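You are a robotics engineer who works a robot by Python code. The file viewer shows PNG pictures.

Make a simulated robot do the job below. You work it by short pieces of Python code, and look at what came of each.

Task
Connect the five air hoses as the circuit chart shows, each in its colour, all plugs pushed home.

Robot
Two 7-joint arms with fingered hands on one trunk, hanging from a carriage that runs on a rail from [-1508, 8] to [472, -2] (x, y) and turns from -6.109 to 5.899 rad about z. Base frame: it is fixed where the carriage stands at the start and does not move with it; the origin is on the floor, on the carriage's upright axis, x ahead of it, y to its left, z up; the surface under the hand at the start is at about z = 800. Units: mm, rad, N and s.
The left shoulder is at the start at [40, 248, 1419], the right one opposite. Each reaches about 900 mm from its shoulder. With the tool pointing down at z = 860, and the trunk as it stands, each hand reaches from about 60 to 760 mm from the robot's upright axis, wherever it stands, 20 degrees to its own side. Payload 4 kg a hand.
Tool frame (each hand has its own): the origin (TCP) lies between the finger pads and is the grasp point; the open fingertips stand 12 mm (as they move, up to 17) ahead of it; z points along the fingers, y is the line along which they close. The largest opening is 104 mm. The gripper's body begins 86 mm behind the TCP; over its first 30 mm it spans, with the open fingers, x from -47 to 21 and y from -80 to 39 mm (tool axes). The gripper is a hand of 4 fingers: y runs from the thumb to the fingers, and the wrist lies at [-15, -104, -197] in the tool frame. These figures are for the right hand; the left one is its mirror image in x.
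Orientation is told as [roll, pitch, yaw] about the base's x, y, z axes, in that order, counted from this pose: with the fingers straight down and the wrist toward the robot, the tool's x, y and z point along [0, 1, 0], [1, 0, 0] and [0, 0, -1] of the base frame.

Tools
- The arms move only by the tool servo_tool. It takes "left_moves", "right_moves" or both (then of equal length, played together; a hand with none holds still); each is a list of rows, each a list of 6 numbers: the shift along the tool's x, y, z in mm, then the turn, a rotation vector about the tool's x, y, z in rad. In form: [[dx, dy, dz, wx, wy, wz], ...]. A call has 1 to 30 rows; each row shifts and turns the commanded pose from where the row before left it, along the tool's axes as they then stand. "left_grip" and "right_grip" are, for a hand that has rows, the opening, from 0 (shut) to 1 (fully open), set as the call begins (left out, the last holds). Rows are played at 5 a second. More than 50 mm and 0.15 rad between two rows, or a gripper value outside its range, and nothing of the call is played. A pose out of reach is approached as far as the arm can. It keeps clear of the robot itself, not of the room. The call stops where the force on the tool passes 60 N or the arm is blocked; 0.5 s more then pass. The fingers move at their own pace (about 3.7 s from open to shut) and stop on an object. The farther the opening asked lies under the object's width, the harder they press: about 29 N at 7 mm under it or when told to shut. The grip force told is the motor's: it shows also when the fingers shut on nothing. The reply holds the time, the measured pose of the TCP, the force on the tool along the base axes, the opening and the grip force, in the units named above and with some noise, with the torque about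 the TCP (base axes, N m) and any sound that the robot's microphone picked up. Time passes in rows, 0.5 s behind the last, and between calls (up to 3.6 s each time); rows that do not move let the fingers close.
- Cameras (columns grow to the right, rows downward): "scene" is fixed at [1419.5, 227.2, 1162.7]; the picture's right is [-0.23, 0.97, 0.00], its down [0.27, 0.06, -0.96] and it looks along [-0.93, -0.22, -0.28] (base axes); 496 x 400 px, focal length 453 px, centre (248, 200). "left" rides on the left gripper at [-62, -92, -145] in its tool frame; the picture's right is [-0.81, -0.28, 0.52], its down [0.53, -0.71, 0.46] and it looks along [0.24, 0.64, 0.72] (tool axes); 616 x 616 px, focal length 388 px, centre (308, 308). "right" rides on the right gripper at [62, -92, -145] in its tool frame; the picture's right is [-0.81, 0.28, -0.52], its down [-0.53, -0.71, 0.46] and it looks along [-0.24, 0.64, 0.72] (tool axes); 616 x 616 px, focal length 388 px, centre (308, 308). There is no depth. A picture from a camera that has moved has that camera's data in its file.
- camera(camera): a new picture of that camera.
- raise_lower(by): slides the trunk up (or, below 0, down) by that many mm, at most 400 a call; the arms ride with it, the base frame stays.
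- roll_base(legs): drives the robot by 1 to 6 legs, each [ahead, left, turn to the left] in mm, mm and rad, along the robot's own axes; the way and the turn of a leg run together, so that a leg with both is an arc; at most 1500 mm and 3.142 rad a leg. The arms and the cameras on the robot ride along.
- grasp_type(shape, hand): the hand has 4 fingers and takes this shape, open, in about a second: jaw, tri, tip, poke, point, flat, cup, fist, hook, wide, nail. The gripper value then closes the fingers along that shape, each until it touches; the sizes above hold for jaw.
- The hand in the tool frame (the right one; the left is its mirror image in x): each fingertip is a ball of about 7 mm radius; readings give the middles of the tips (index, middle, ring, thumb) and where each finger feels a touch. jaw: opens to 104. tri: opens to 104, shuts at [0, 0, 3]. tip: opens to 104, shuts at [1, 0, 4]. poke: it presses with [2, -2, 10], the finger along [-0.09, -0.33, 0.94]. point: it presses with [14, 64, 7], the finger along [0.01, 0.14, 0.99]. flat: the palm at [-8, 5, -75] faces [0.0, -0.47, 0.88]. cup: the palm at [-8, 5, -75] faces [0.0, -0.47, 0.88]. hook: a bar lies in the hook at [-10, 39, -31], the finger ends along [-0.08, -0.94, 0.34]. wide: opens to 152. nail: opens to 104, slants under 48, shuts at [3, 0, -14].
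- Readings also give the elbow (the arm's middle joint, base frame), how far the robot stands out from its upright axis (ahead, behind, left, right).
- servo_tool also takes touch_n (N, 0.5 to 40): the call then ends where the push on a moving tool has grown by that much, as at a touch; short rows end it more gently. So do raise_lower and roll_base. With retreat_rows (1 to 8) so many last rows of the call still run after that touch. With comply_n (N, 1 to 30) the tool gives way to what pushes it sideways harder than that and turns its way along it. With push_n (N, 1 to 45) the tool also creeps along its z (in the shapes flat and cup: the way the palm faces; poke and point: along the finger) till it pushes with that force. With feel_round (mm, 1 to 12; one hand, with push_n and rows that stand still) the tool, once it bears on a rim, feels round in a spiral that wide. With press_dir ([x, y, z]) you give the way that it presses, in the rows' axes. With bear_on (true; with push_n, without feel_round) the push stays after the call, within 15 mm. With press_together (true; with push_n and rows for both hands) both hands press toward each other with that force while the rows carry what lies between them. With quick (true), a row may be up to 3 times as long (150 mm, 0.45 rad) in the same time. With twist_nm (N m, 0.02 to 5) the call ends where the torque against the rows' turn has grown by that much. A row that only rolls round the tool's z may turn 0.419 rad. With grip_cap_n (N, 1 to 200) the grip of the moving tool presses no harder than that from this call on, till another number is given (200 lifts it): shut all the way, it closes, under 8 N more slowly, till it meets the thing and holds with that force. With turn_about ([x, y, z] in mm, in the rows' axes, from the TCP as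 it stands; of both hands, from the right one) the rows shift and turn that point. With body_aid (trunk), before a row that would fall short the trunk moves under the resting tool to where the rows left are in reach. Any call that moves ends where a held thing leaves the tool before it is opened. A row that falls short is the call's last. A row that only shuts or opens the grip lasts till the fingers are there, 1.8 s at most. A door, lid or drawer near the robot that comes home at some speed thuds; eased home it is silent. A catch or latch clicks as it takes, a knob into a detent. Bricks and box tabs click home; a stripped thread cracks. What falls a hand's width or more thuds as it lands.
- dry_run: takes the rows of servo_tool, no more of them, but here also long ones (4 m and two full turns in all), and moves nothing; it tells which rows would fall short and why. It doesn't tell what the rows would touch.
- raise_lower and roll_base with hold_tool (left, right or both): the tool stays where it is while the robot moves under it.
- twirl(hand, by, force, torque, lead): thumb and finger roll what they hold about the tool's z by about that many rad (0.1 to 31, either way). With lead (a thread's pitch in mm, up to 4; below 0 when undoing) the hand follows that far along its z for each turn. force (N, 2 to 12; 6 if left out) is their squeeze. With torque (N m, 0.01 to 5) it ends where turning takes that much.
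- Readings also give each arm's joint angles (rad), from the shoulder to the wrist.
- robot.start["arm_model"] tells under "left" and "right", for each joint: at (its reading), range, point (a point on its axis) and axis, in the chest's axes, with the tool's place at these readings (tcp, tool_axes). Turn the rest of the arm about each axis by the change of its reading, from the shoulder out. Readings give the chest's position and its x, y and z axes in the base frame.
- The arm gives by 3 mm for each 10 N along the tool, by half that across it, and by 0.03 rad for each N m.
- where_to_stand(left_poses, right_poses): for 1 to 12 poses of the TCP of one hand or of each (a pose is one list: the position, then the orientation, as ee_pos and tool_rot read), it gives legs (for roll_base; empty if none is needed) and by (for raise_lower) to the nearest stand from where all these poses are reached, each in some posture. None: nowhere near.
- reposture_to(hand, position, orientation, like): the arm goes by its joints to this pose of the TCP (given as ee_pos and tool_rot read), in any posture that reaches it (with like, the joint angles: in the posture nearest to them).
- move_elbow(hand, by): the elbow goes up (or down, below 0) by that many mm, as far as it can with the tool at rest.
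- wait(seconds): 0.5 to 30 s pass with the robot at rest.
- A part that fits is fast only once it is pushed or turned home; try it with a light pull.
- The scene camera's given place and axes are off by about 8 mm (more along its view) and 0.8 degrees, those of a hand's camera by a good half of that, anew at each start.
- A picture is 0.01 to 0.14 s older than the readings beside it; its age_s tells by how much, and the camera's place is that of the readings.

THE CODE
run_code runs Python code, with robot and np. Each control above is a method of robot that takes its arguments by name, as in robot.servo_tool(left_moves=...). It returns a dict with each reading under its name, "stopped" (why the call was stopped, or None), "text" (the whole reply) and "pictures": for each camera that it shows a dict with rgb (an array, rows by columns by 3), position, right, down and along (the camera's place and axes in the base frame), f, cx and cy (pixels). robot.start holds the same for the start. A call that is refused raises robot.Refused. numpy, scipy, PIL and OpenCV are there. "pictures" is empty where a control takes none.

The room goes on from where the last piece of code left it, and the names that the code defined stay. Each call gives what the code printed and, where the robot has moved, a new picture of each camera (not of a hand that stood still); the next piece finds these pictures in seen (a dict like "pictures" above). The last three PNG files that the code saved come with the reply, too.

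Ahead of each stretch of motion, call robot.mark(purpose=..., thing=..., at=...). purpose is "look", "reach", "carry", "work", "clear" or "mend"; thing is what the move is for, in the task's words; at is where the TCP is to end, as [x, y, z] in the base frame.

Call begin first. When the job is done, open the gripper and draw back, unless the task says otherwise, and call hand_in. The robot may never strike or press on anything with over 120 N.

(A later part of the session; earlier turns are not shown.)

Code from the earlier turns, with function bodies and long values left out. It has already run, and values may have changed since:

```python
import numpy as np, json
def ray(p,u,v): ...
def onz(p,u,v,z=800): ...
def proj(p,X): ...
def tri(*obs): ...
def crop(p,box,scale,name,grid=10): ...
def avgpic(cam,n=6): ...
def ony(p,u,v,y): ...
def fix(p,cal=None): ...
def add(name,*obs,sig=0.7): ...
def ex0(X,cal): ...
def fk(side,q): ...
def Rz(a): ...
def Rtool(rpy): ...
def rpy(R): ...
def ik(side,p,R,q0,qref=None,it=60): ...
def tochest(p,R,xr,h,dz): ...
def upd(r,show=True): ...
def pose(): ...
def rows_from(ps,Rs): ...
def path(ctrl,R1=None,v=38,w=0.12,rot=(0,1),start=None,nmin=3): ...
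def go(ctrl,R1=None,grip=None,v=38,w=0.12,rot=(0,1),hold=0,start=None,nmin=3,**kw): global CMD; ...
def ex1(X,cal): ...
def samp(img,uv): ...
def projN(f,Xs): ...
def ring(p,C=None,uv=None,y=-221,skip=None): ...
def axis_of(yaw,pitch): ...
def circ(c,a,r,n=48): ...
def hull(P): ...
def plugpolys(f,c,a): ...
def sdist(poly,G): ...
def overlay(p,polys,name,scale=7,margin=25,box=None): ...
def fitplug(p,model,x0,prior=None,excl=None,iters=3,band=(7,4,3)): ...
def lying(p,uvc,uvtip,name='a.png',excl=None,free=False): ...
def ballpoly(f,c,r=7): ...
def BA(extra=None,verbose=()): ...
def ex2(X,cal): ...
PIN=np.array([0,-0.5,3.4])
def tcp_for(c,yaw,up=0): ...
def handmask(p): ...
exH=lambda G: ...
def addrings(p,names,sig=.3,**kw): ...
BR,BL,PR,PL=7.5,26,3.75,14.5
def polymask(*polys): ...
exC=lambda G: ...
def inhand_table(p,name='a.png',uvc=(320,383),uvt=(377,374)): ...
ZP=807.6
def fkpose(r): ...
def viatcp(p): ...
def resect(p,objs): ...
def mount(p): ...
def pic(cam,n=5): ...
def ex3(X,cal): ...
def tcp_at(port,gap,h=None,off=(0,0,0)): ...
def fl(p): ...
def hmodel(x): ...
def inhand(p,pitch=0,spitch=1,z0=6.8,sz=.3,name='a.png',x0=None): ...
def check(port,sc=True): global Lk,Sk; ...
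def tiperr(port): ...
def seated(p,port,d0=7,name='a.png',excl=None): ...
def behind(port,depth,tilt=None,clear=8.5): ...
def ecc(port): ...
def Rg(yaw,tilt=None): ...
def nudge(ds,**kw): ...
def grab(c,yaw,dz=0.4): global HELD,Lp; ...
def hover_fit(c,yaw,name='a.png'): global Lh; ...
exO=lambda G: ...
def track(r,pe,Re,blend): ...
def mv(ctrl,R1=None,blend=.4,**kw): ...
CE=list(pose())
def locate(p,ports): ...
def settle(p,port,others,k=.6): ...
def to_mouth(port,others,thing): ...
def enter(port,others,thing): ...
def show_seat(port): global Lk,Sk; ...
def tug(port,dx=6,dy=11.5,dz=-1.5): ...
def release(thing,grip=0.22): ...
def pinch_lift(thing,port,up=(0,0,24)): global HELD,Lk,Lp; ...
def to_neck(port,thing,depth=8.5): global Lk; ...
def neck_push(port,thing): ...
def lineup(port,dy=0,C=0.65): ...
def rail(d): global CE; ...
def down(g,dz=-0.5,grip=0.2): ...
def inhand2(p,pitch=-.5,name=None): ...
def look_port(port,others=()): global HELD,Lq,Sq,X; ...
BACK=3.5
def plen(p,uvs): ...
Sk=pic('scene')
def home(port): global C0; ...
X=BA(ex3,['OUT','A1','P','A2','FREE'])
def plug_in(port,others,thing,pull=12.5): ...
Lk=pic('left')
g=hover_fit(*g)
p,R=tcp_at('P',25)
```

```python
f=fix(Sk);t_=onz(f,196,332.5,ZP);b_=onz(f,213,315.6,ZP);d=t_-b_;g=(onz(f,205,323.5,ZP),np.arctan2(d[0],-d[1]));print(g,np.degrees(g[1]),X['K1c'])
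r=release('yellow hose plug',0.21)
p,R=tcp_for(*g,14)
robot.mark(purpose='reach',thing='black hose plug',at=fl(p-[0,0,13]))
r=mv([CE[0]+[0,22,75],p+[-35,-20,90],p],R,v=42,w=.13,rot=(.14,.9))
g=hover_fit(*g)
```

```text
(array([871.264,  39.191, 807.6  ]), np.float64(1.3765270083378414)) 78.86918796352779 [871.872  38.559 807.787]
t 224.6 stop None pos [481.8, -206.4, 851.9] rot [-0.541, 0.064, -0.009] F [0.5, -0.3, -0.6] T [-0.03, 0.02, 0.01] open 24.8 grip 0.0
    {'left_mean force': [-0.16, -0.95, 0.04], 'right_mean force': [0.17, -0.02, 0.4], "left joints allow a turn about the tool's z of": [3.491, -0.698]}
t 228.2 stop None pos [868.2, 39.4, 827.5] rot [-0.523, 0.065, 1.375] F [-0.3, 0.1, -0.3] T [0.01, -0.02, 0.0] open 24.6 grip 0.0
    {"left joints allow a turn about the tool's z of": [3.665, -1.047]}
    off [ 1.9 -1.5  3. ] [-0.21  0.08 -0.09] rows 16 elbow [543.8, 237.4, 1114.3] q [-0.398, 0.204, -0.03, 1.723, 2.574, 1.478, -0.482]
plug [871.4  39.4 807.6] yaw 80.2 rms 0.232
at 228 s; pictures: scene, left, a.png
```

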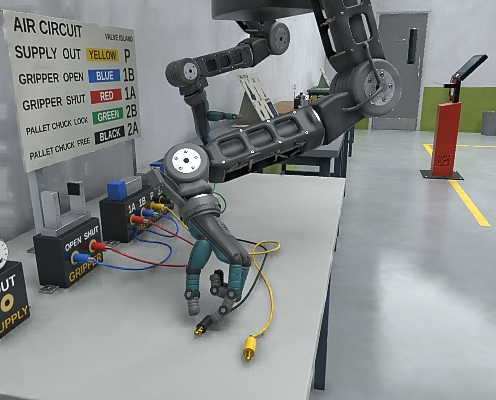

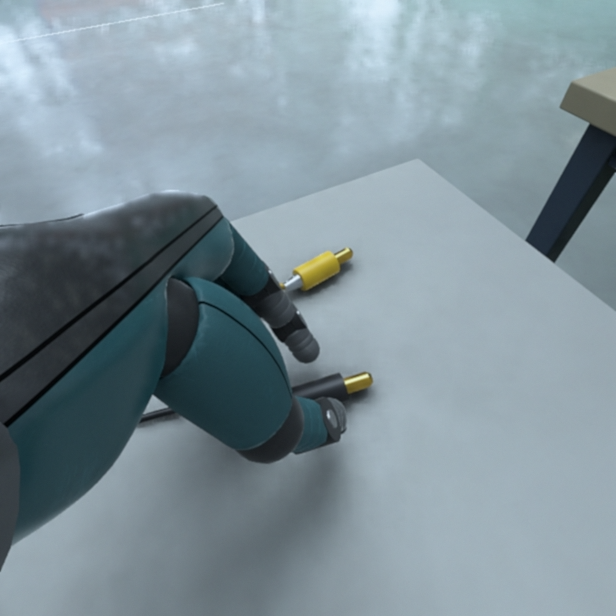

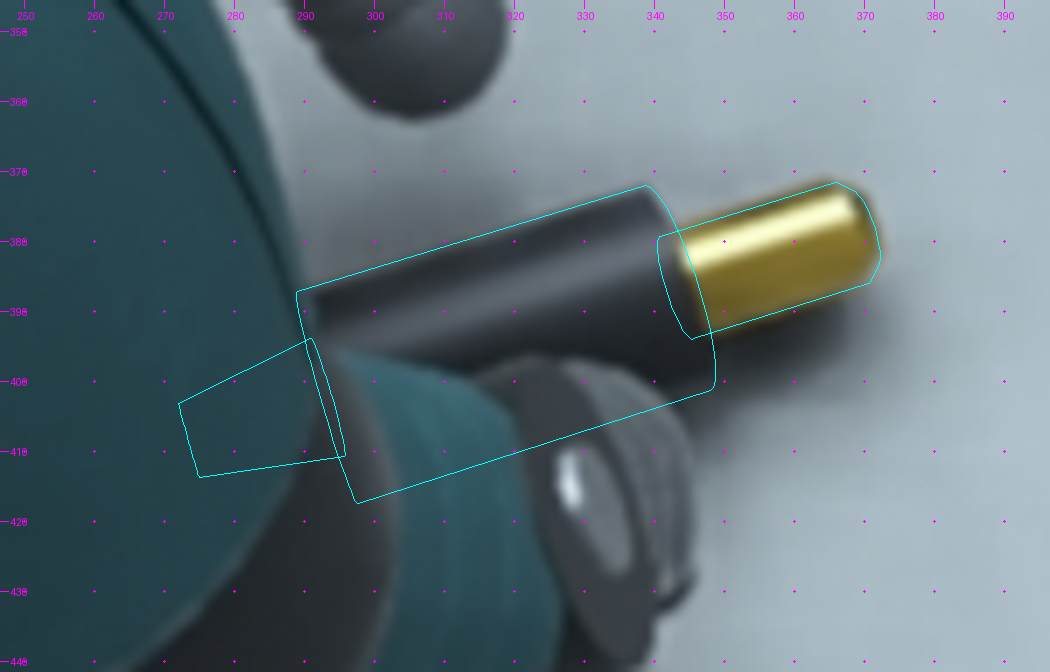

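```python
print(g, CE, pose())
p=pic('scene')
crop(p,(0,0,496,400),2,'s.png')
p=pic('left')
crop(p,(0,0,616,616),1,'l.png')
```

```text
(array([871.406,  39.419, 807.6  ]), np.float64(1.400475833820885)) [array([867.056,  40.276, 825.705]), array([[-0.856,  0.193,  0.48 ],
       [ 0.137,  0.979, -0.15 ],
       [-0.499, -0.063, -0.864]])] (array([868.2,  39.4, 827.5]), array([[-0.856,  0.194,  0.479],
       [ 0.137,  0.979, -0.152],
       [-0.498, -0.065, -0.864]]))
at 228 s; pictures: s.png, l.png
```

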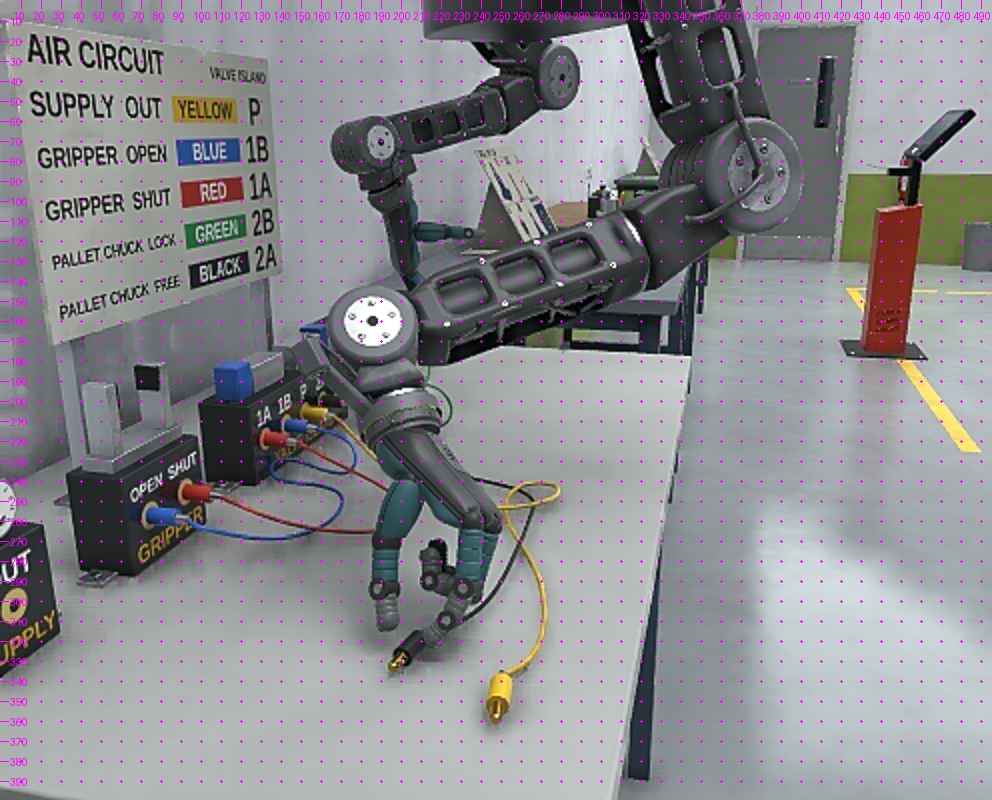

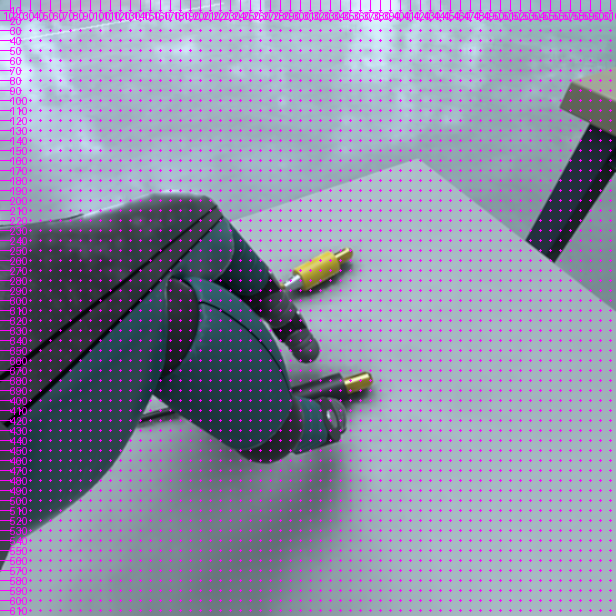

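```python
robot.mark(purpose='reach',thing='black hose plug',at=fl(tcp_for(*g,-0.5)[0]))
down(g); pinch_lift('black hose plug','FREE',up=(-3,0,24)); HELD=inhand2(Lk,name='a.png')
```

```text
t 229.6 stop None pos [867.8, 43.1, 812.2] rot [-0.527, 0.054, 1.404] F [-0.7, 2.1, 8.3] T [0.19, -0.03, 0.05] open 22.2 grip 0.0
    {'left_touch': [[4.9, 16.3, 11.0], None, None, None], "left joints allow a turn about the tool's z of": [3.665, -1.047]}
    off [1.4 2.1 2.2] [ 0.37 -0.26  0.21] rows 5 elbow [543.7, 229.7, 1113.8] q [-0.377, 0.187, -0.031, 1.663, 2.553, 1.466, -0.447]
t 230.9 stop None pos [868.6, 42.1, 812.8] rot [-0.528, 0.054, 1.4] F [0.9, 2.0, 3.9] T [0.07, -0.02, -0.01] open 15.7 grip 11.1
    {'left_mean force': [-0.74, 1.84, 6.93], 'left_touch': [[1.4, 8.0, 5.0], None, None, [0.9, -7.9, 2.9]], 'right_mean force': [0.01, 0.24, -0.28], "left joints allow a turn about the tool's z of": [3.665, -1.047]}
    [[-1.0, 11.7, 3.3], [8.7, -3.8, -51.5], [25.4, -7.3, -60.1], [-1.0, -12.8, 1.6]]
plug [872.3  35.8 807.6] yaw 95.3 rms 0.335
in hand [-1.28 -5.27  7.1 ] [-0.841  0.26   0.474]
Traceback (most recent call last):
  File "code94", line 2, in <module>
    down(g); pinch_lift('black hose plug','FREE',up=(-3,0,24)); HELD=inhand2(Lk,name='a.png')
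             ~~~~~~~~~~^^^^^^^^^^^^^^^^^^^^^^^^^^^^^^^^^^^^^^^
  File "code55", line 6, in pinch_lift
    assert 6<r['left_opening']<14
           ^^^^^^^^^^^^^^^^^^^^^^
AssertionError
at 231 s; pictures: scene, left, c.png
```

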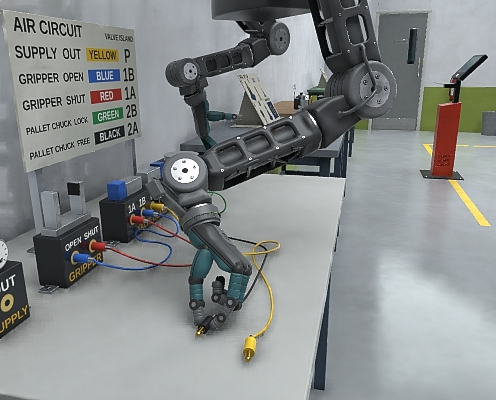

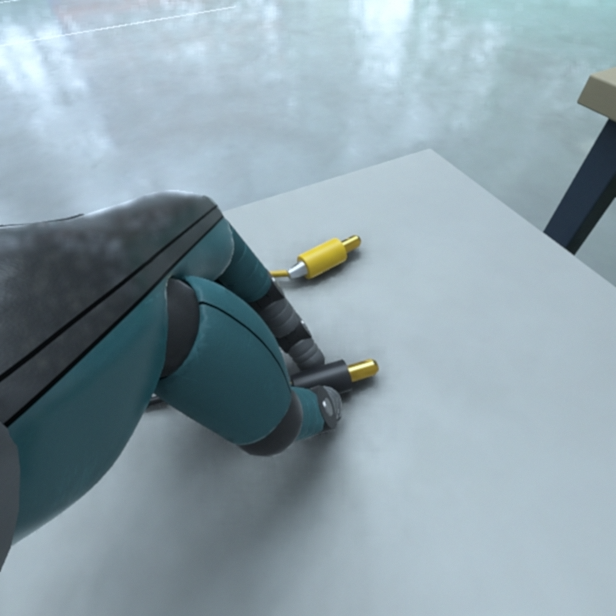

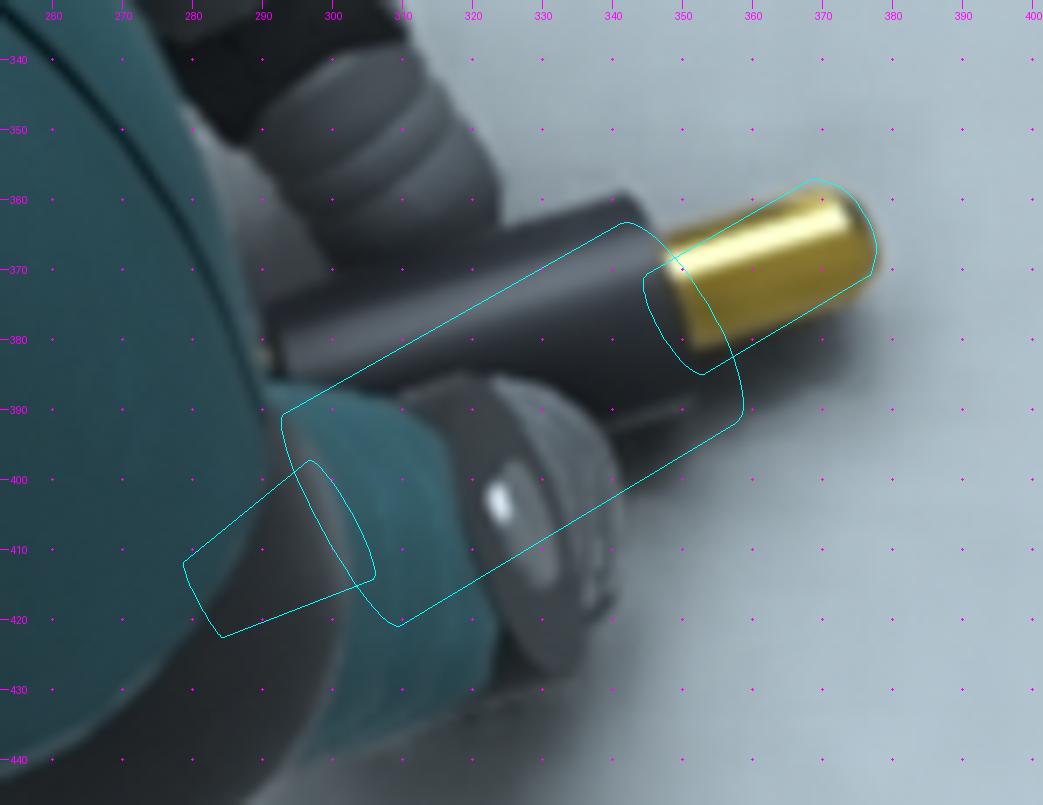

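```python
r=robot.camera(camera='left');print(r['text'])
Lp=pic('left');print(Lp['tips'])
print('earlier',Lk['tips'],Lq['tips'])
print(PIN,BACK,BL,PL)
HELD=inhand2(Lp,name='a.png')
```

```text
taken
[[ -1.   11.7   3.3]
 [  8.7  -3.8 -51.5]
 [ 25.4  -7.3 -60.1]
 [ -1.  -12.8   1.6]]
earlier [[ -1.1   9.8   3.6]
 [  9.   -3.4 -57.7]
 [ 25.1  -4.4 -64.2]
 [  1.7 -12.7   1.2]] [[ -0.8  10.6   3.4]
 [  9.4  -2.2 -58. ]
 [ 24.9  -4.1 -65.1]
 [  0.7 -14.7   3.4]]
[ 0.  -0.5  3.4] 3.5 26 14.5
in hand [-0.68 -1.    6.91] yaw,pitch [ 4.5 -0.5] tip [-24.37   1.17  20.71] rms 0.327
at 231 s; pictures: a.png
```

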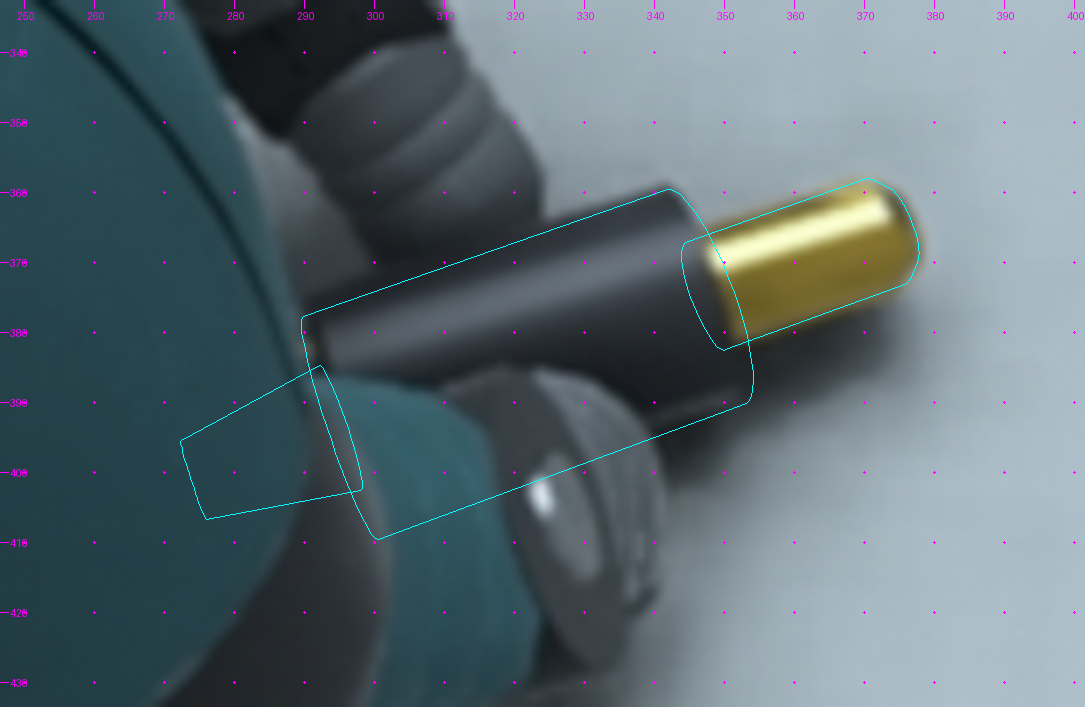

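```python
robot.mark(purpose='carry',thing='black hose plug',at=fl(tcp_at('FREE',25)[0]))
r=mv([CE[0]+[-3,0,26]],None,v=8);print(r['left_fingertips'])
Lk=pic('left');HELD=inhand2(Lk,name='a.png')
S=pic('scene');crop(S,(130,180,330,380),5,'s.png')
```

```text
t 232.6 stop None pos [863.3, 42.3, 834.4] rot [-0.524, 0.057, 1.402] F [0.8, 0.4, -0.2] T [0.0, 0.03, 0.01] open 12.0 grip 5.6
    {'left_touch': [[-0.9, 6.5, 4.8], None, None, [1.0, -7.9, 4.4]], "left joints allow a turn about the tool's z of": [3.665, -1.047]}
    off [-0.2  1.1 -1.8] [ 0.19 -0.04  0.07] rows 6 elbow [542.7, 239.0, 1110.3] q [-0.407, 0.199, -0.03, 1.754, 2.569, 1.517, -0.476]
[[-0.9, 11.7, 3.4], [8.6, -3.3, -57.6], [25.7, -5.3, -65.2], [-0.8, -13.1, 3.4]]
in hand [-0.41 -0.41  6.66] yaw,pitch [ 1.2 -0.4] tip [-24.13   0.19  20.56] rms 0.156
at 233 s; pictures: scene, left, a.png, s.png
```

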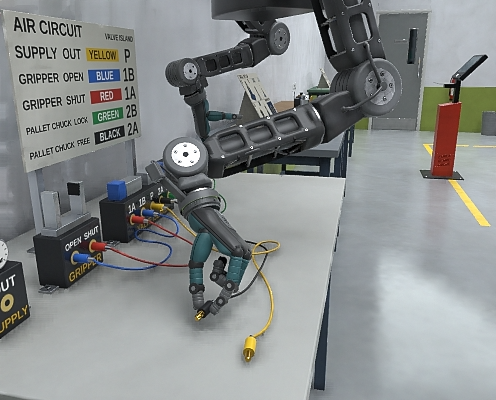

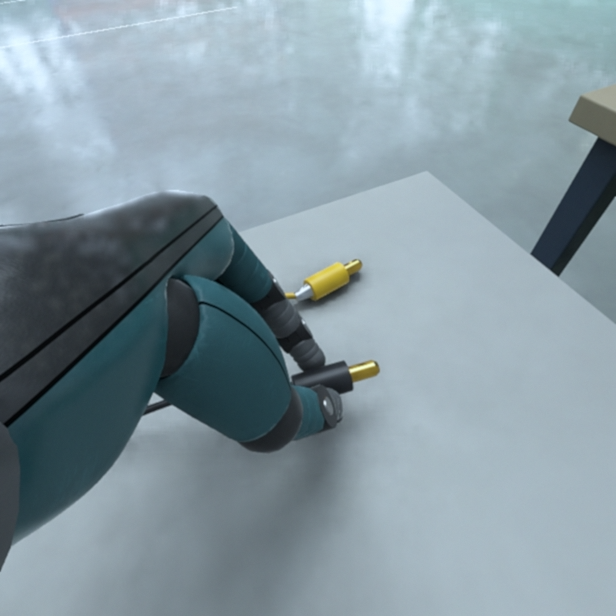

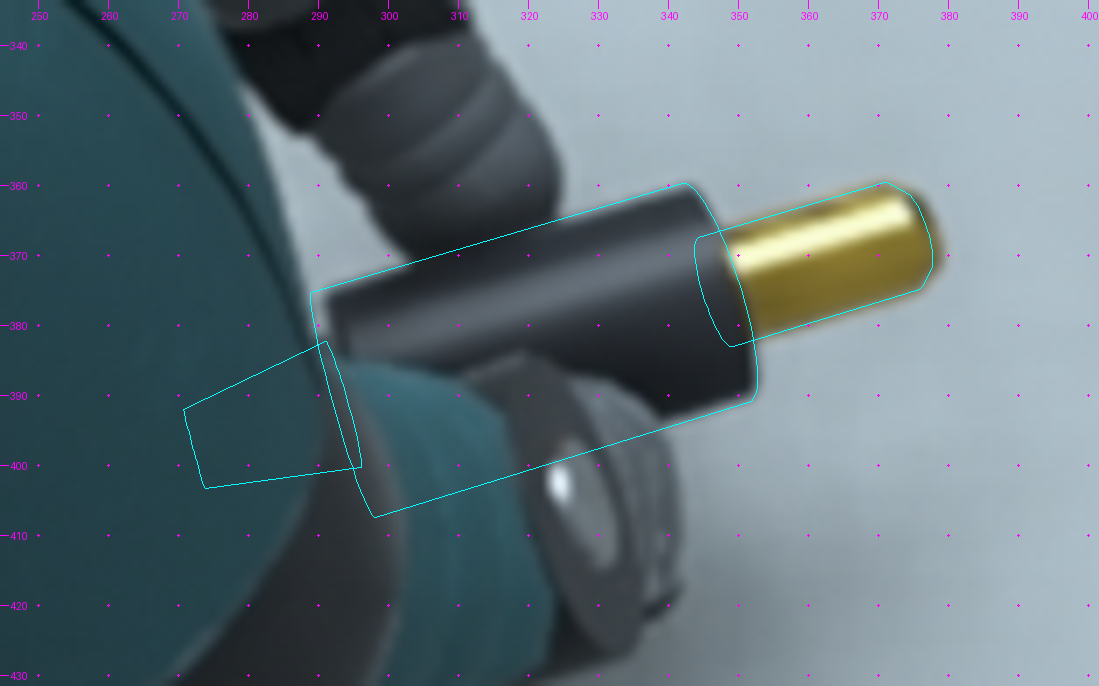

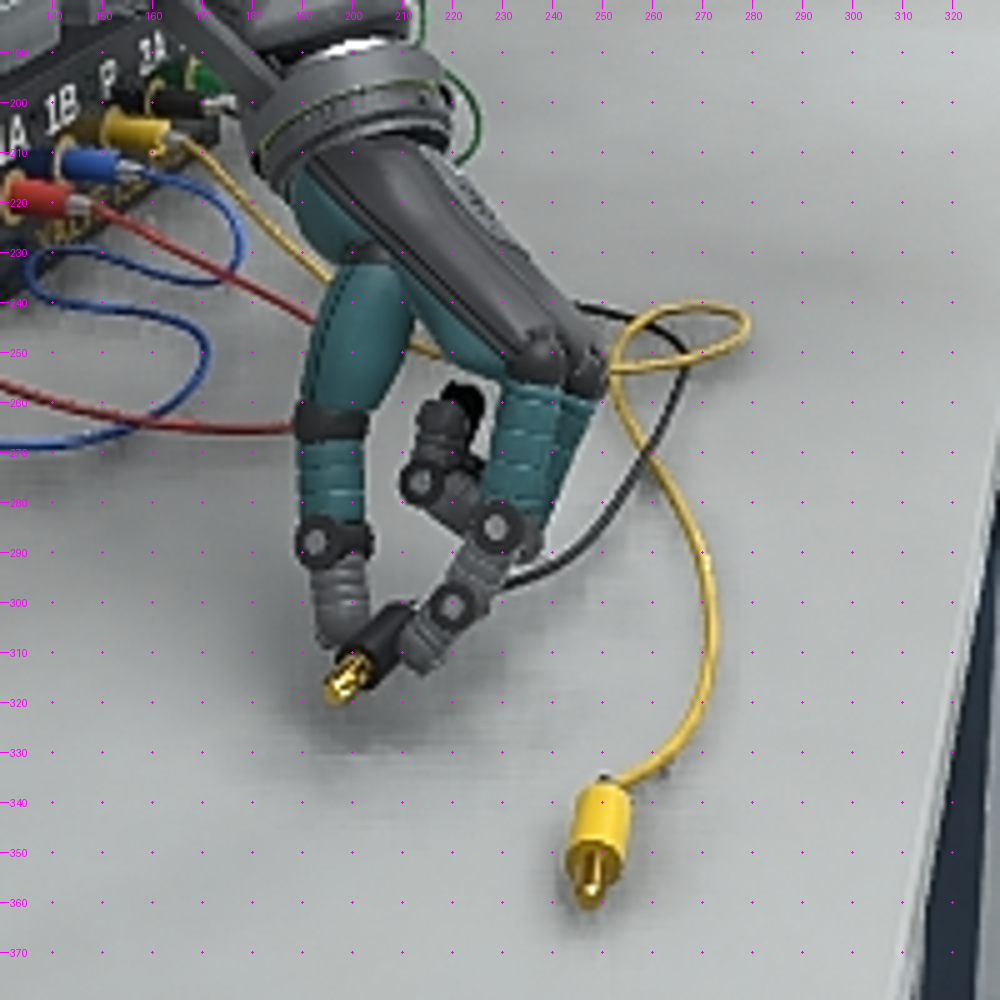

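```python
from PIL import Image
S=pic('scene',12)
im=Image.fromarray(np.clip(S['rgb'],0,255).astype(np.uint8)).crop((235,228,295,298)).resize((900,1050),Image.LANCZOS);im.save('s.png')
f=fix(S)
for uv in [(257,243),(266,251),(259,271),(252,254),(279,244),(271,305),(255,335),(249,344),(248,359)]:
    print(uv,onz(f,*uv,803).round(0))
print({k:np.round(v,0) for k,v in X.items() if k in ['OUT','OPEN','SHUT','A1','B1','P','A2','B2','LOCK','FREE']})
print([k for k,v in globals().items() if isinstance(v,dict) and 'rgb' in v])
```

```text
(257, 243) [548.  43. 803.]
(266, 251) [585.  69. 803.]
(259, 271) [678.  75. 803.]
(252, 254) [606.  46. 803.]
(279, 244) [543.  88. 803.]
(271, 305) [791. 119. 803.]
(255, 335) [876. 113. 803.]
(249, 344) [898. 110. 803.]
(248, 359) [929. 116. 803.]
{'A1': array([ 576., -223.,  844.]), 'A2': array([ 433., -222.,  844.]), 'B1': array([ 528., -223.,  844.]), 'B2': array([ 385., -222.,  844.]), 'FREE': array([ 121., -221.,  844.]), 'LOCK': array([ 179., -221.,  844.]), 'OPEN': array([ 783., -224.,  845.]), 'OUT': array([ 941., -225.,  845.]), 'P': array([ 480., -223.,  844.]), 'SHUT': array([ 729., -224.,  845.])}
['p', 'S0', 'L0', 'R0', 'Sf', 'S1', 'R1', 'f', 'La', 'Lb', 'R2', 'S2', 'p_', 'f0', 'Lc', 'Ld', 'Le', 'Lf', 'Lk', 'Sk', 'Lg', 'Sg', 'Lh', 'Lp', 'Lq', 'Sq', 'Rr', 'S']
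at 233 s; pictures: s.png
```

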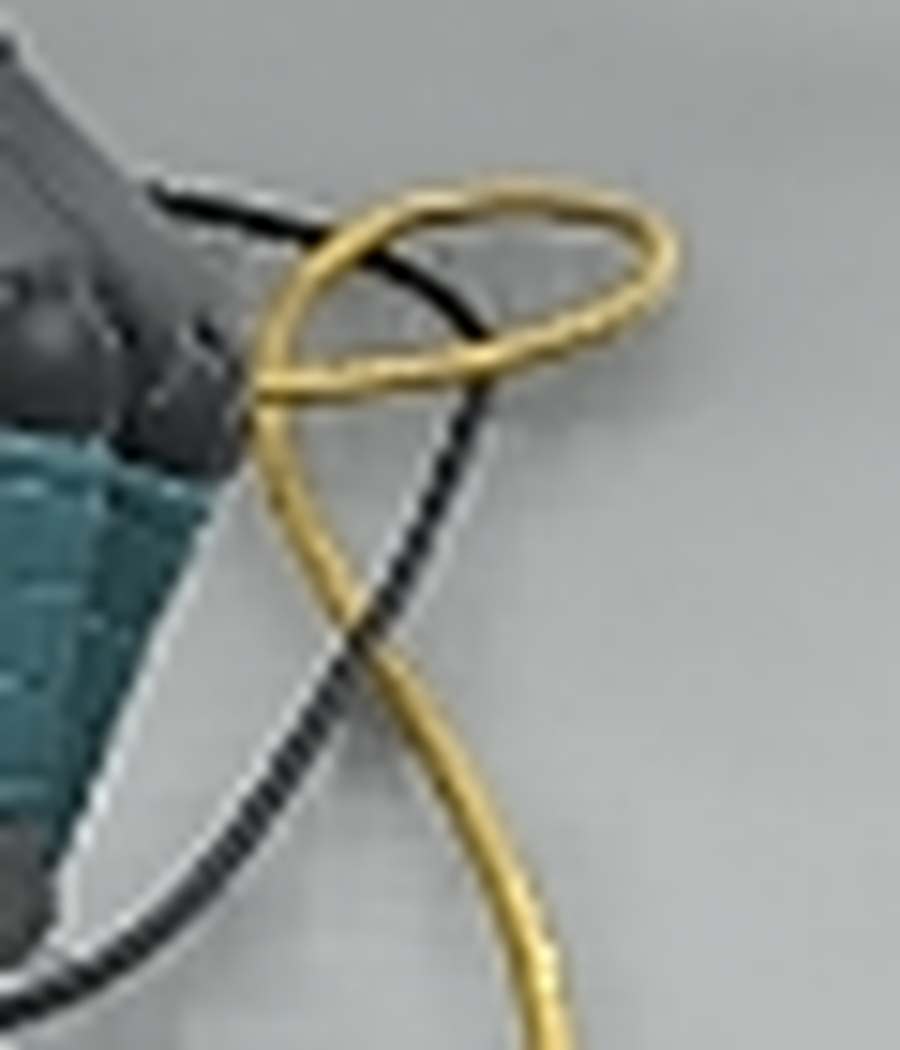

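```python
r=mv([[830,110,905],[713,150,925]],Rg(np.radians(30)),v=22)
S=pic('scene');crop(S,(130,150,360,380),4,'s.png')
Lk=pic('left');HELD=inhand2(Lk)
```

```text
t 236.0 stop None pos [714.6, 151.0, 924.3] rot [-0.525, 0.06, 0.52] F [0.5, -0.4, 0.8] T [0.03, 0.05, -0.01] open 10.6 grip 4.9
    {'left_touch': [[-0.5, 6.7, 4.6], None, None, [-0.1, -7.4, 3.9]], "left joints allow a turn about the tool's z of": [6.283, -0.349]}
    off [ 1.6  1.  -0.7] [-0.04 -0.09 -0.2 ] rows 12 elbow [740.6, 382.0, 1347.0] q [-1.112, 1.286, -0.531, 2.288, 2.421, 1.391, 0.15]
in hand [-1.06 -0.87  6.89] yaw,pitch [ 3.7 -0.4] tip [-24.79   0.92  20.67] rms 0.286
at 236 s; pictures: scene, left, s.png
```

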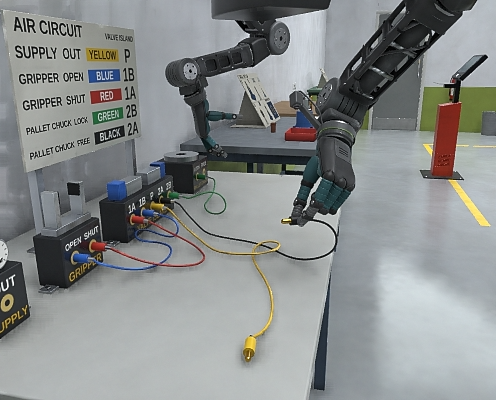

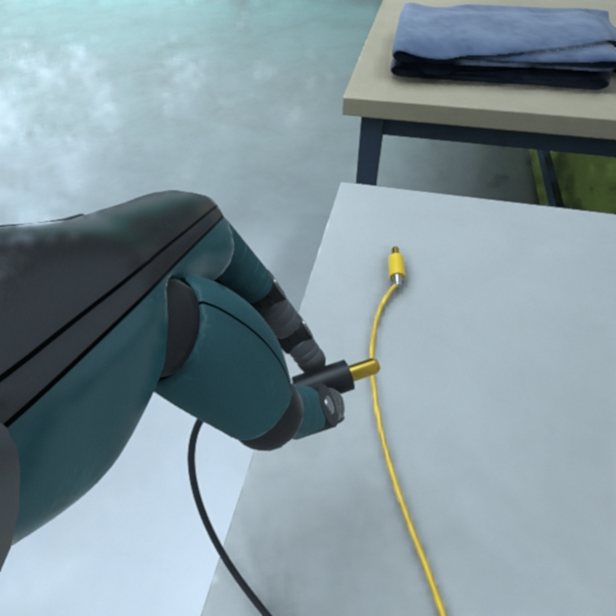

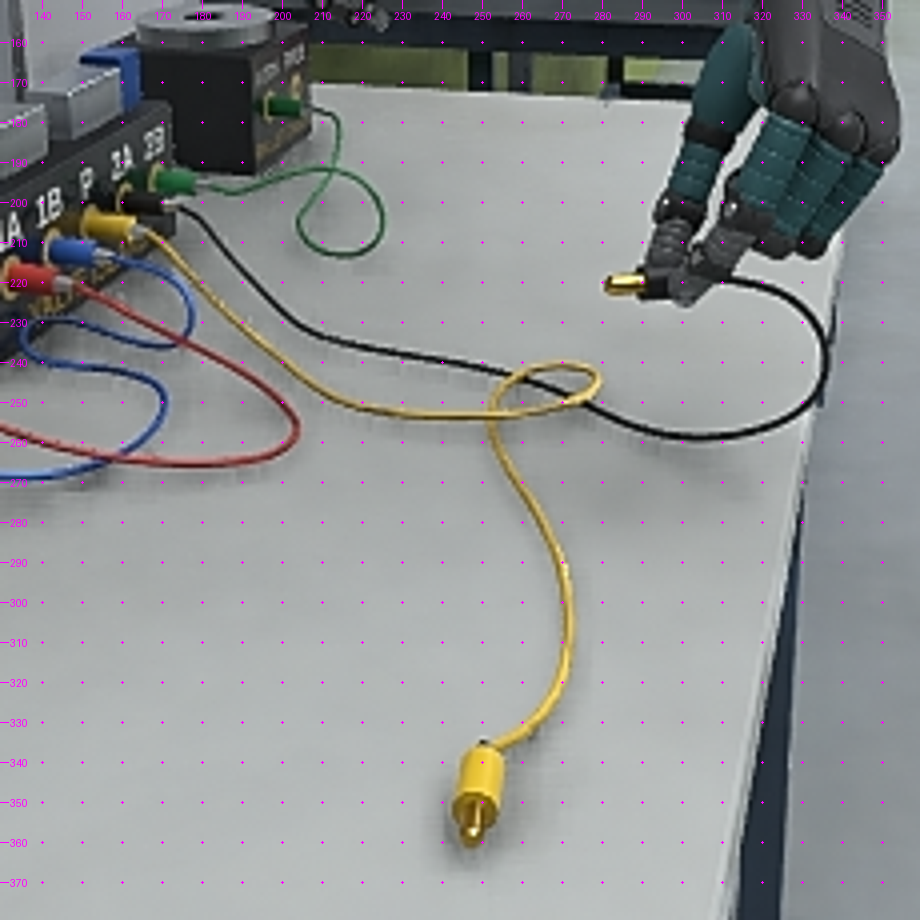

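```python
rail(-440)
S=pic('scene');crop(S,(130,130,360,380),4,'s.png')
Lk=pic('left');HELD=inhand2(Lk)
```

```text
t 238.8 stop None pos [272.4, 153.8, 924.6] rot [-0.525, 0.06, 0.522] F [0.4, -0.1, -0.3] T [0.01, 0.0, -0.01] open 10.6 grip 5.0
    {'left_touch': [[-0.9, 6.7, 4.8], None, None, [0.1, -7.6, 4.1]]}
[-105.9, 1.1, -0.893] [-305.7, -125.9, 962.1] [-514.0, -55.9, 1237.2]
in hand [-1.31 -0.82  7.05] yaw,pitch [ 4.1 -0.5] tip [-25.01   1.16  20.86] rms 0.214
at 239 s; pictures: scene, right, left, s.png
```

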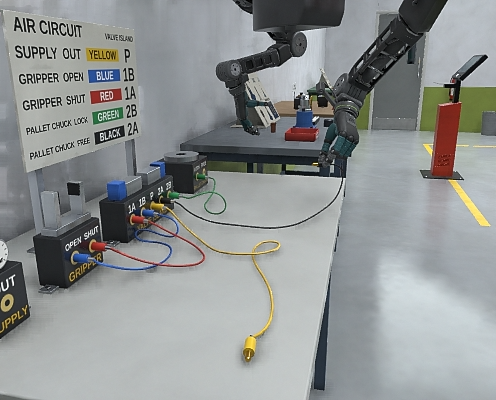

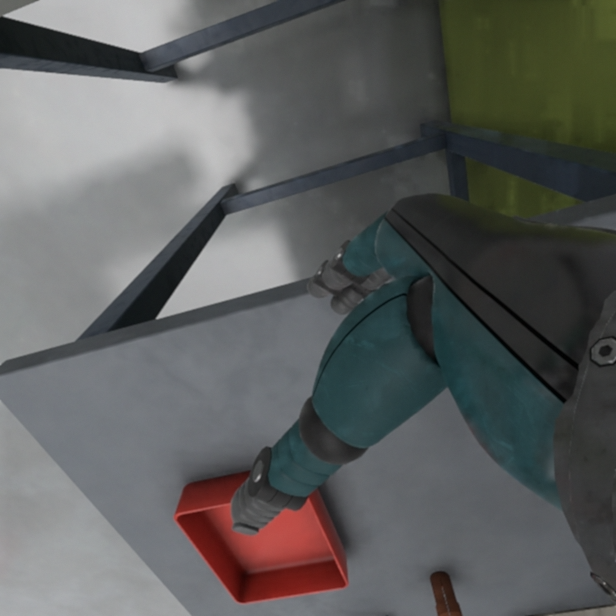

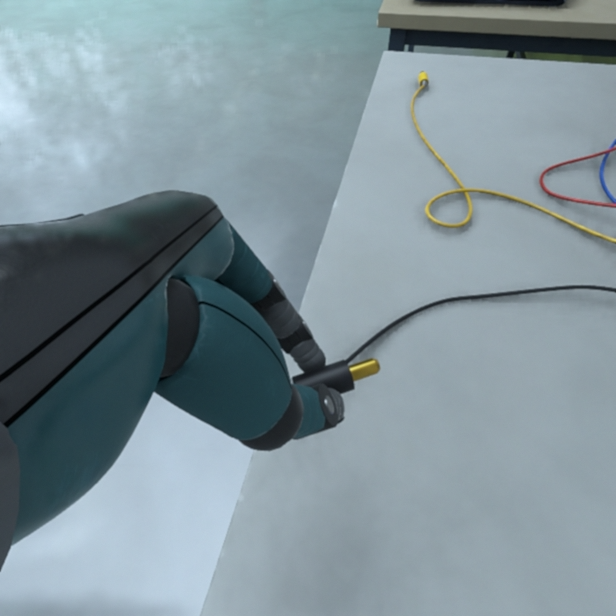

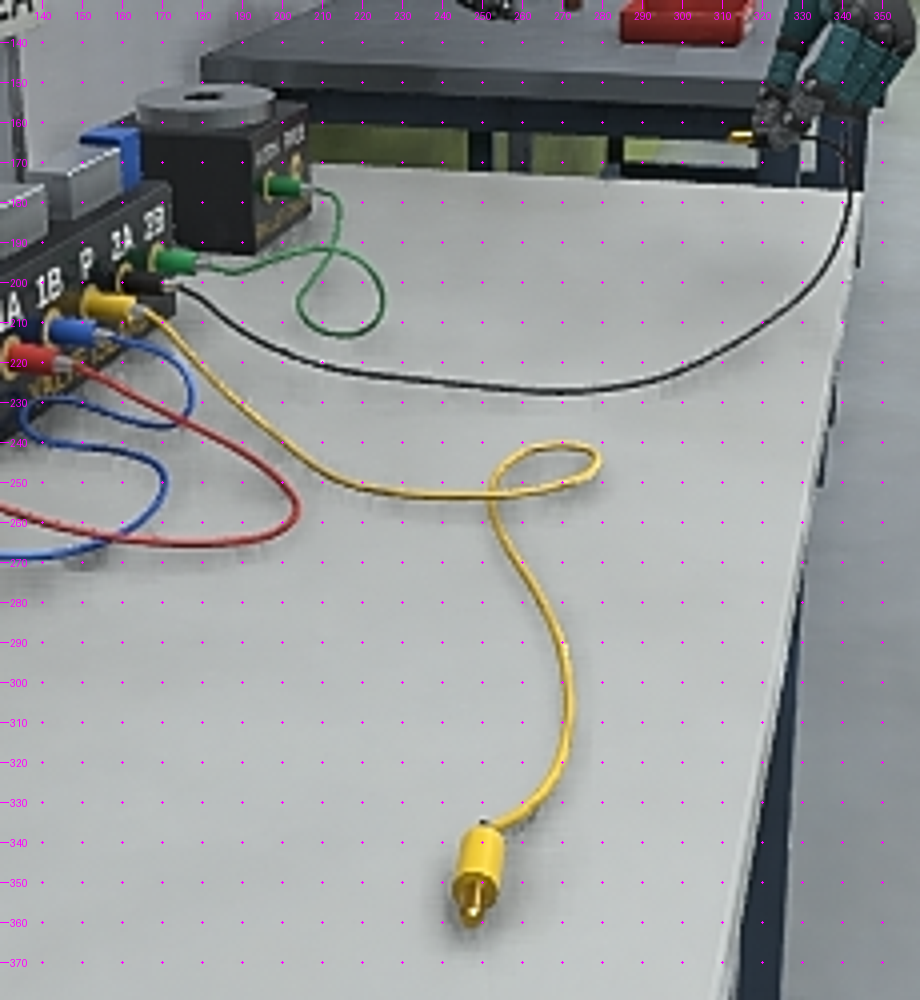

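```python
p,R=tcp_at('FREE',25)
r=mv([p+[14,100,25],p],R,v=26)
look_port('FREE',[])
```

```text
t 242.5 stop None pos [121.6, -162.9, 848.4] rot [-0.528, 0.057, -0.078] F [0.4, -0.1, 0.1] T [-0.02, 0.0, -0.03] open 10.6 grip 5.2
    {'left_touch': [[-1.3, 7.0, 5.6], None, None, [0.4, -7.3, 3.7]], "left joints allow a turn about the tool's z of": [3.316, -1.571]}
    off [-1.2  0.6 -1.3] [ 0.21 -0.22 -0.07] rows 16 elbow [157.9, 267.0, 1131.8] q [-0.328, 0.476, -0.974, 1.902, 2.33, 1.178, -0.82]
FREE [420.4 343.2] [ 1.5 -0.  -1.4] (np.float64(12.35), 72, 0.07)
scene [ 8.  -0.7 11.9] [-0.38 -0.34  0.03] sd [1.6 1.3 1.8] [0.06 0.08 0.14]
left [-3.   2.5  4.4] [0.07 0.25 0.34] sd [0.6 0.7 0.7] [0.08 0.09 0.07]
right [ 3.1  2.8 -1.3] [ 0.19 -0.1  -0.21] sd [1.1 1.4 1.2] [0.16 0.16 0.13]
cost 30.6 known [[0.8, -0.1], [1.1, 0.2], [1.7, 1.6], [0.3, -0.2]] maxpic 1.7
FREE [ 121.1 -220.4  844.4] [0.6 0.6 0.7] [[-0.0, 0.2], [-0.2, -0.1], [0.1, -0.0], [-0.0, -0.1], [0.0, 0.0]]
in hand [-0.62 -0.91  6.77] yaw,pitch [ 2.7 -0.5] tip [-24.33   0.37  20.63] rms 0.183
at 242 s; pictures: scene, left, a.png, b.png
```

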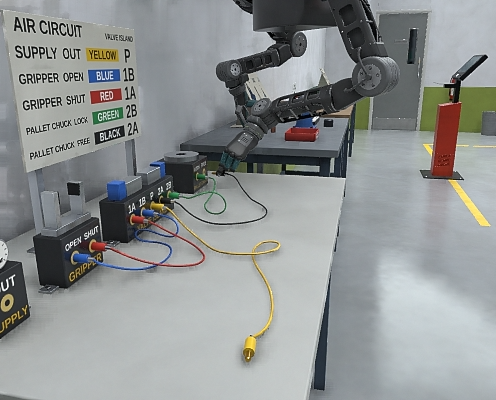

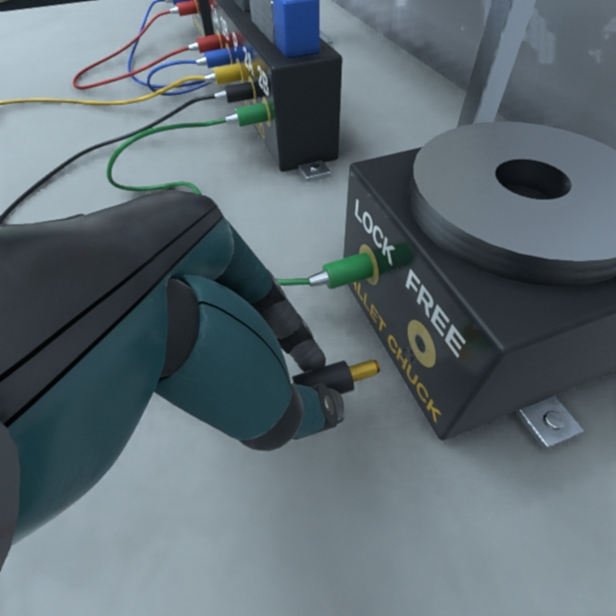

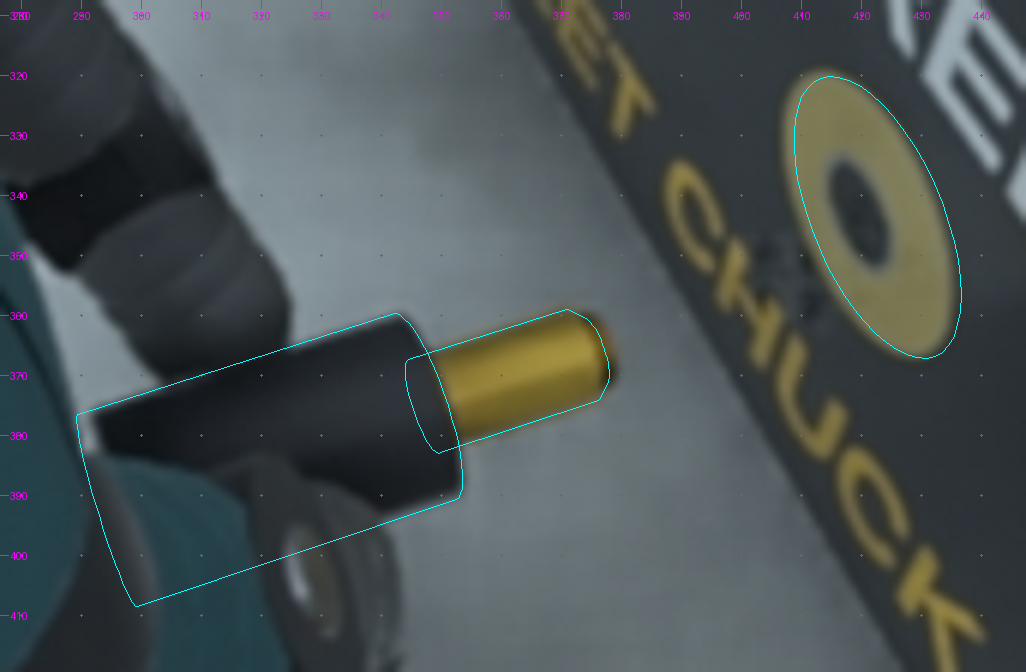

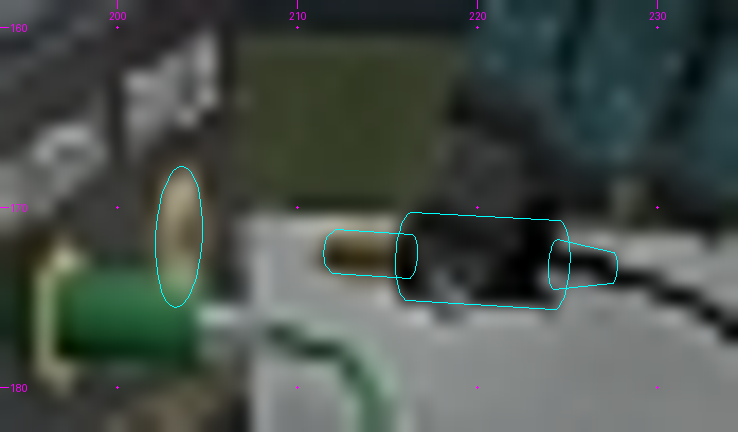

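```python
to_mouth('FREE',[],'black hose plug')
```

```text
reading corr [-0.6 -0.5  0. ] true tip-port [-2.5 25.7 -1.6]
t 243.8 stop None pos [123.5, -186.2, 849.8] rot [-0.528, 0.057, -0.058] F [-0.2, 0.0, 0.1] T [-0.01, 0.01, -0.02] open 10.6 grip 4.6
    {'left_touch': [[-1.0, 6.9, 5.1], None, None, [0.1, -8.1, 3.6]], "left joints allow a turn about the tool's z of": [3.316, -1.396]}
    off [ 0.8 -1.2 -0.1] [ 0.2  -0.22 -0.38] rows 5 elbow [155.8, 247.7, 1119.9] q [-0.281, 0.429, -0.977, 1.873, 2.356, 1.203, -0.84]
tip-port [ 0.6   2.86 -0.21] tips [-0.9, 11.7, 3.4] [-0.3, -14.2, 3.3]
reading corr [-0.3  0.4 -0.3] true tip-port [ 0.3  3.3 -0.5]
at 244 s; pictures: scene, left, a.png, b.png
```

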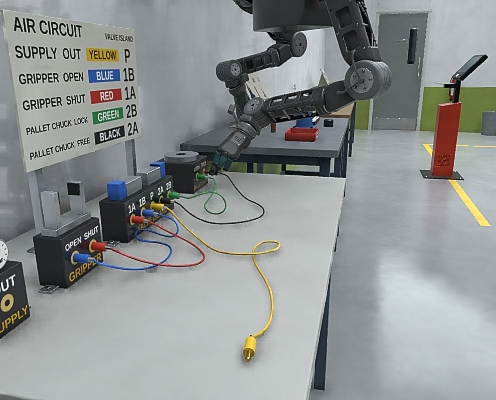

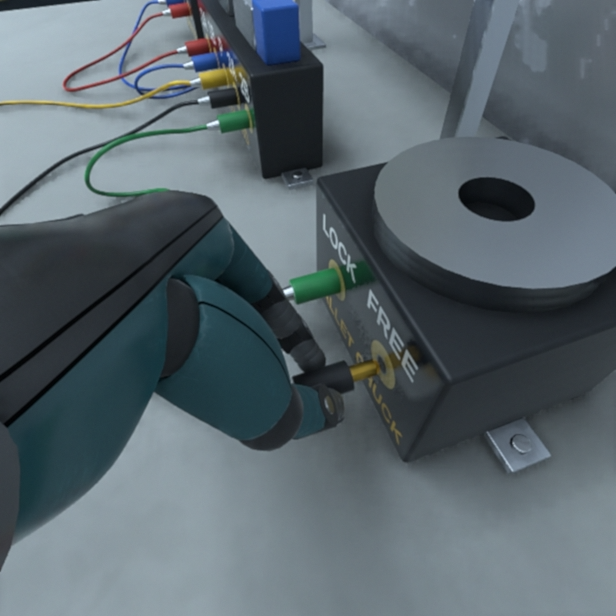

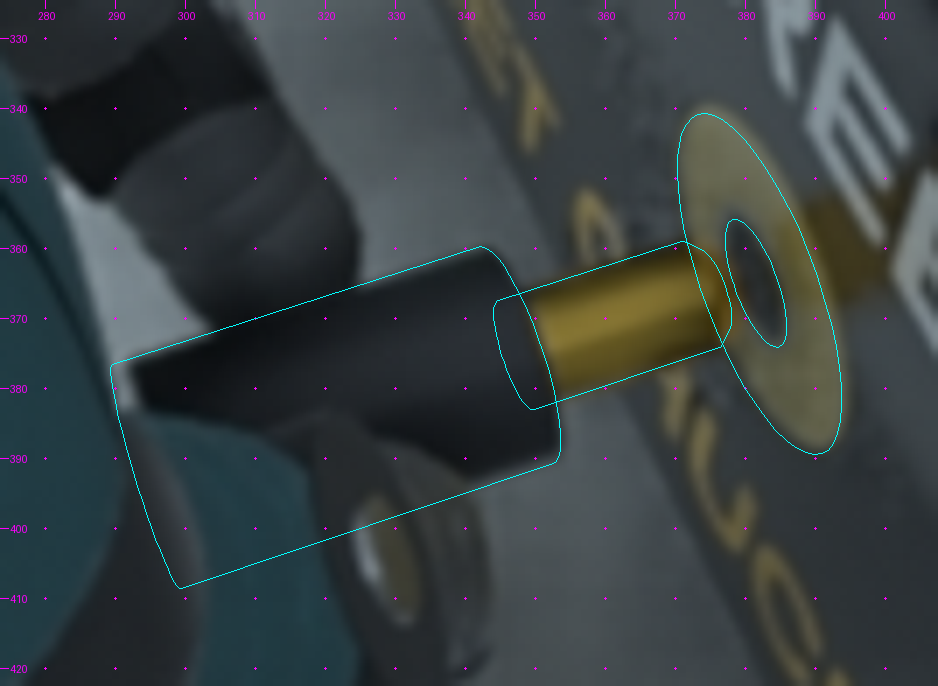

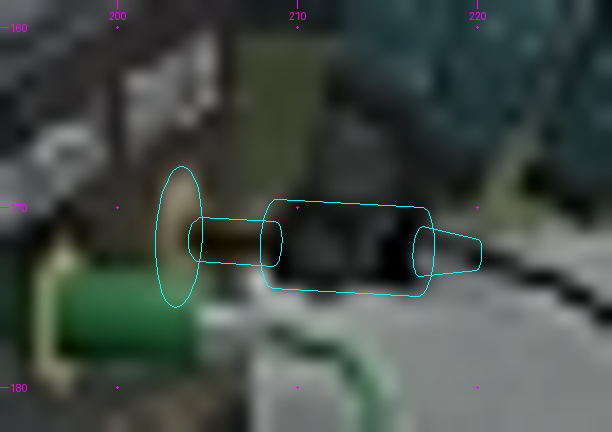

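```python
r=plug_in('FREE',[],'black hose plug',14.5)
```

```text
t 245.1 stop None pos [123.5, -193.0, 850.5] rot [-0.527, 0.057, -0.056] F [-0.2, 2.6, 0.5] T [0.04, -0.01, -0.03] open 10.5 grip 7.3
    {'left_touch': [[-1.1, 6.9, 5.1], None, None, [1.9, -8.3, 3.6]], "left joints allow a turn about the tool's z of": [3.316, -1.396]}
tip-port [ 0.66 -3.94  0.46] tips [-0.9, 11.7, 3.4] [-0.7, -13.8, 3.5]
true [ 0.1 -3.4  0. ]
t 247.9 stop None pos [120.0, -210.6, 856.0] rot [-0.53, 0.054, -0.048] F [6.4, 7.4, 5.4] T [0.01, -0.06, 0.07] open 8.6 grip 5.3
    {'left_mean force': [5.52, 7.49, 4.29], 'left_touch': [[0.3, 7.9, 6.2], None, None, [-0.3, -5.6, 7.3]], 'right_mean force': [-0.08, 0.0, -0.17], "left joints allow a turn about the tool's z of": [3.316, -1.396]}
moment at pin [-17.   9. -15.] force line offset x,z [-2.   2.3]
tip-port [ -2.6 -21.6   6.1] [-1.0, 10.8, 3.9] [-1.8, -7.3, 1.6]
at 248 s; pictures: scene, left, a.png, b.png
```

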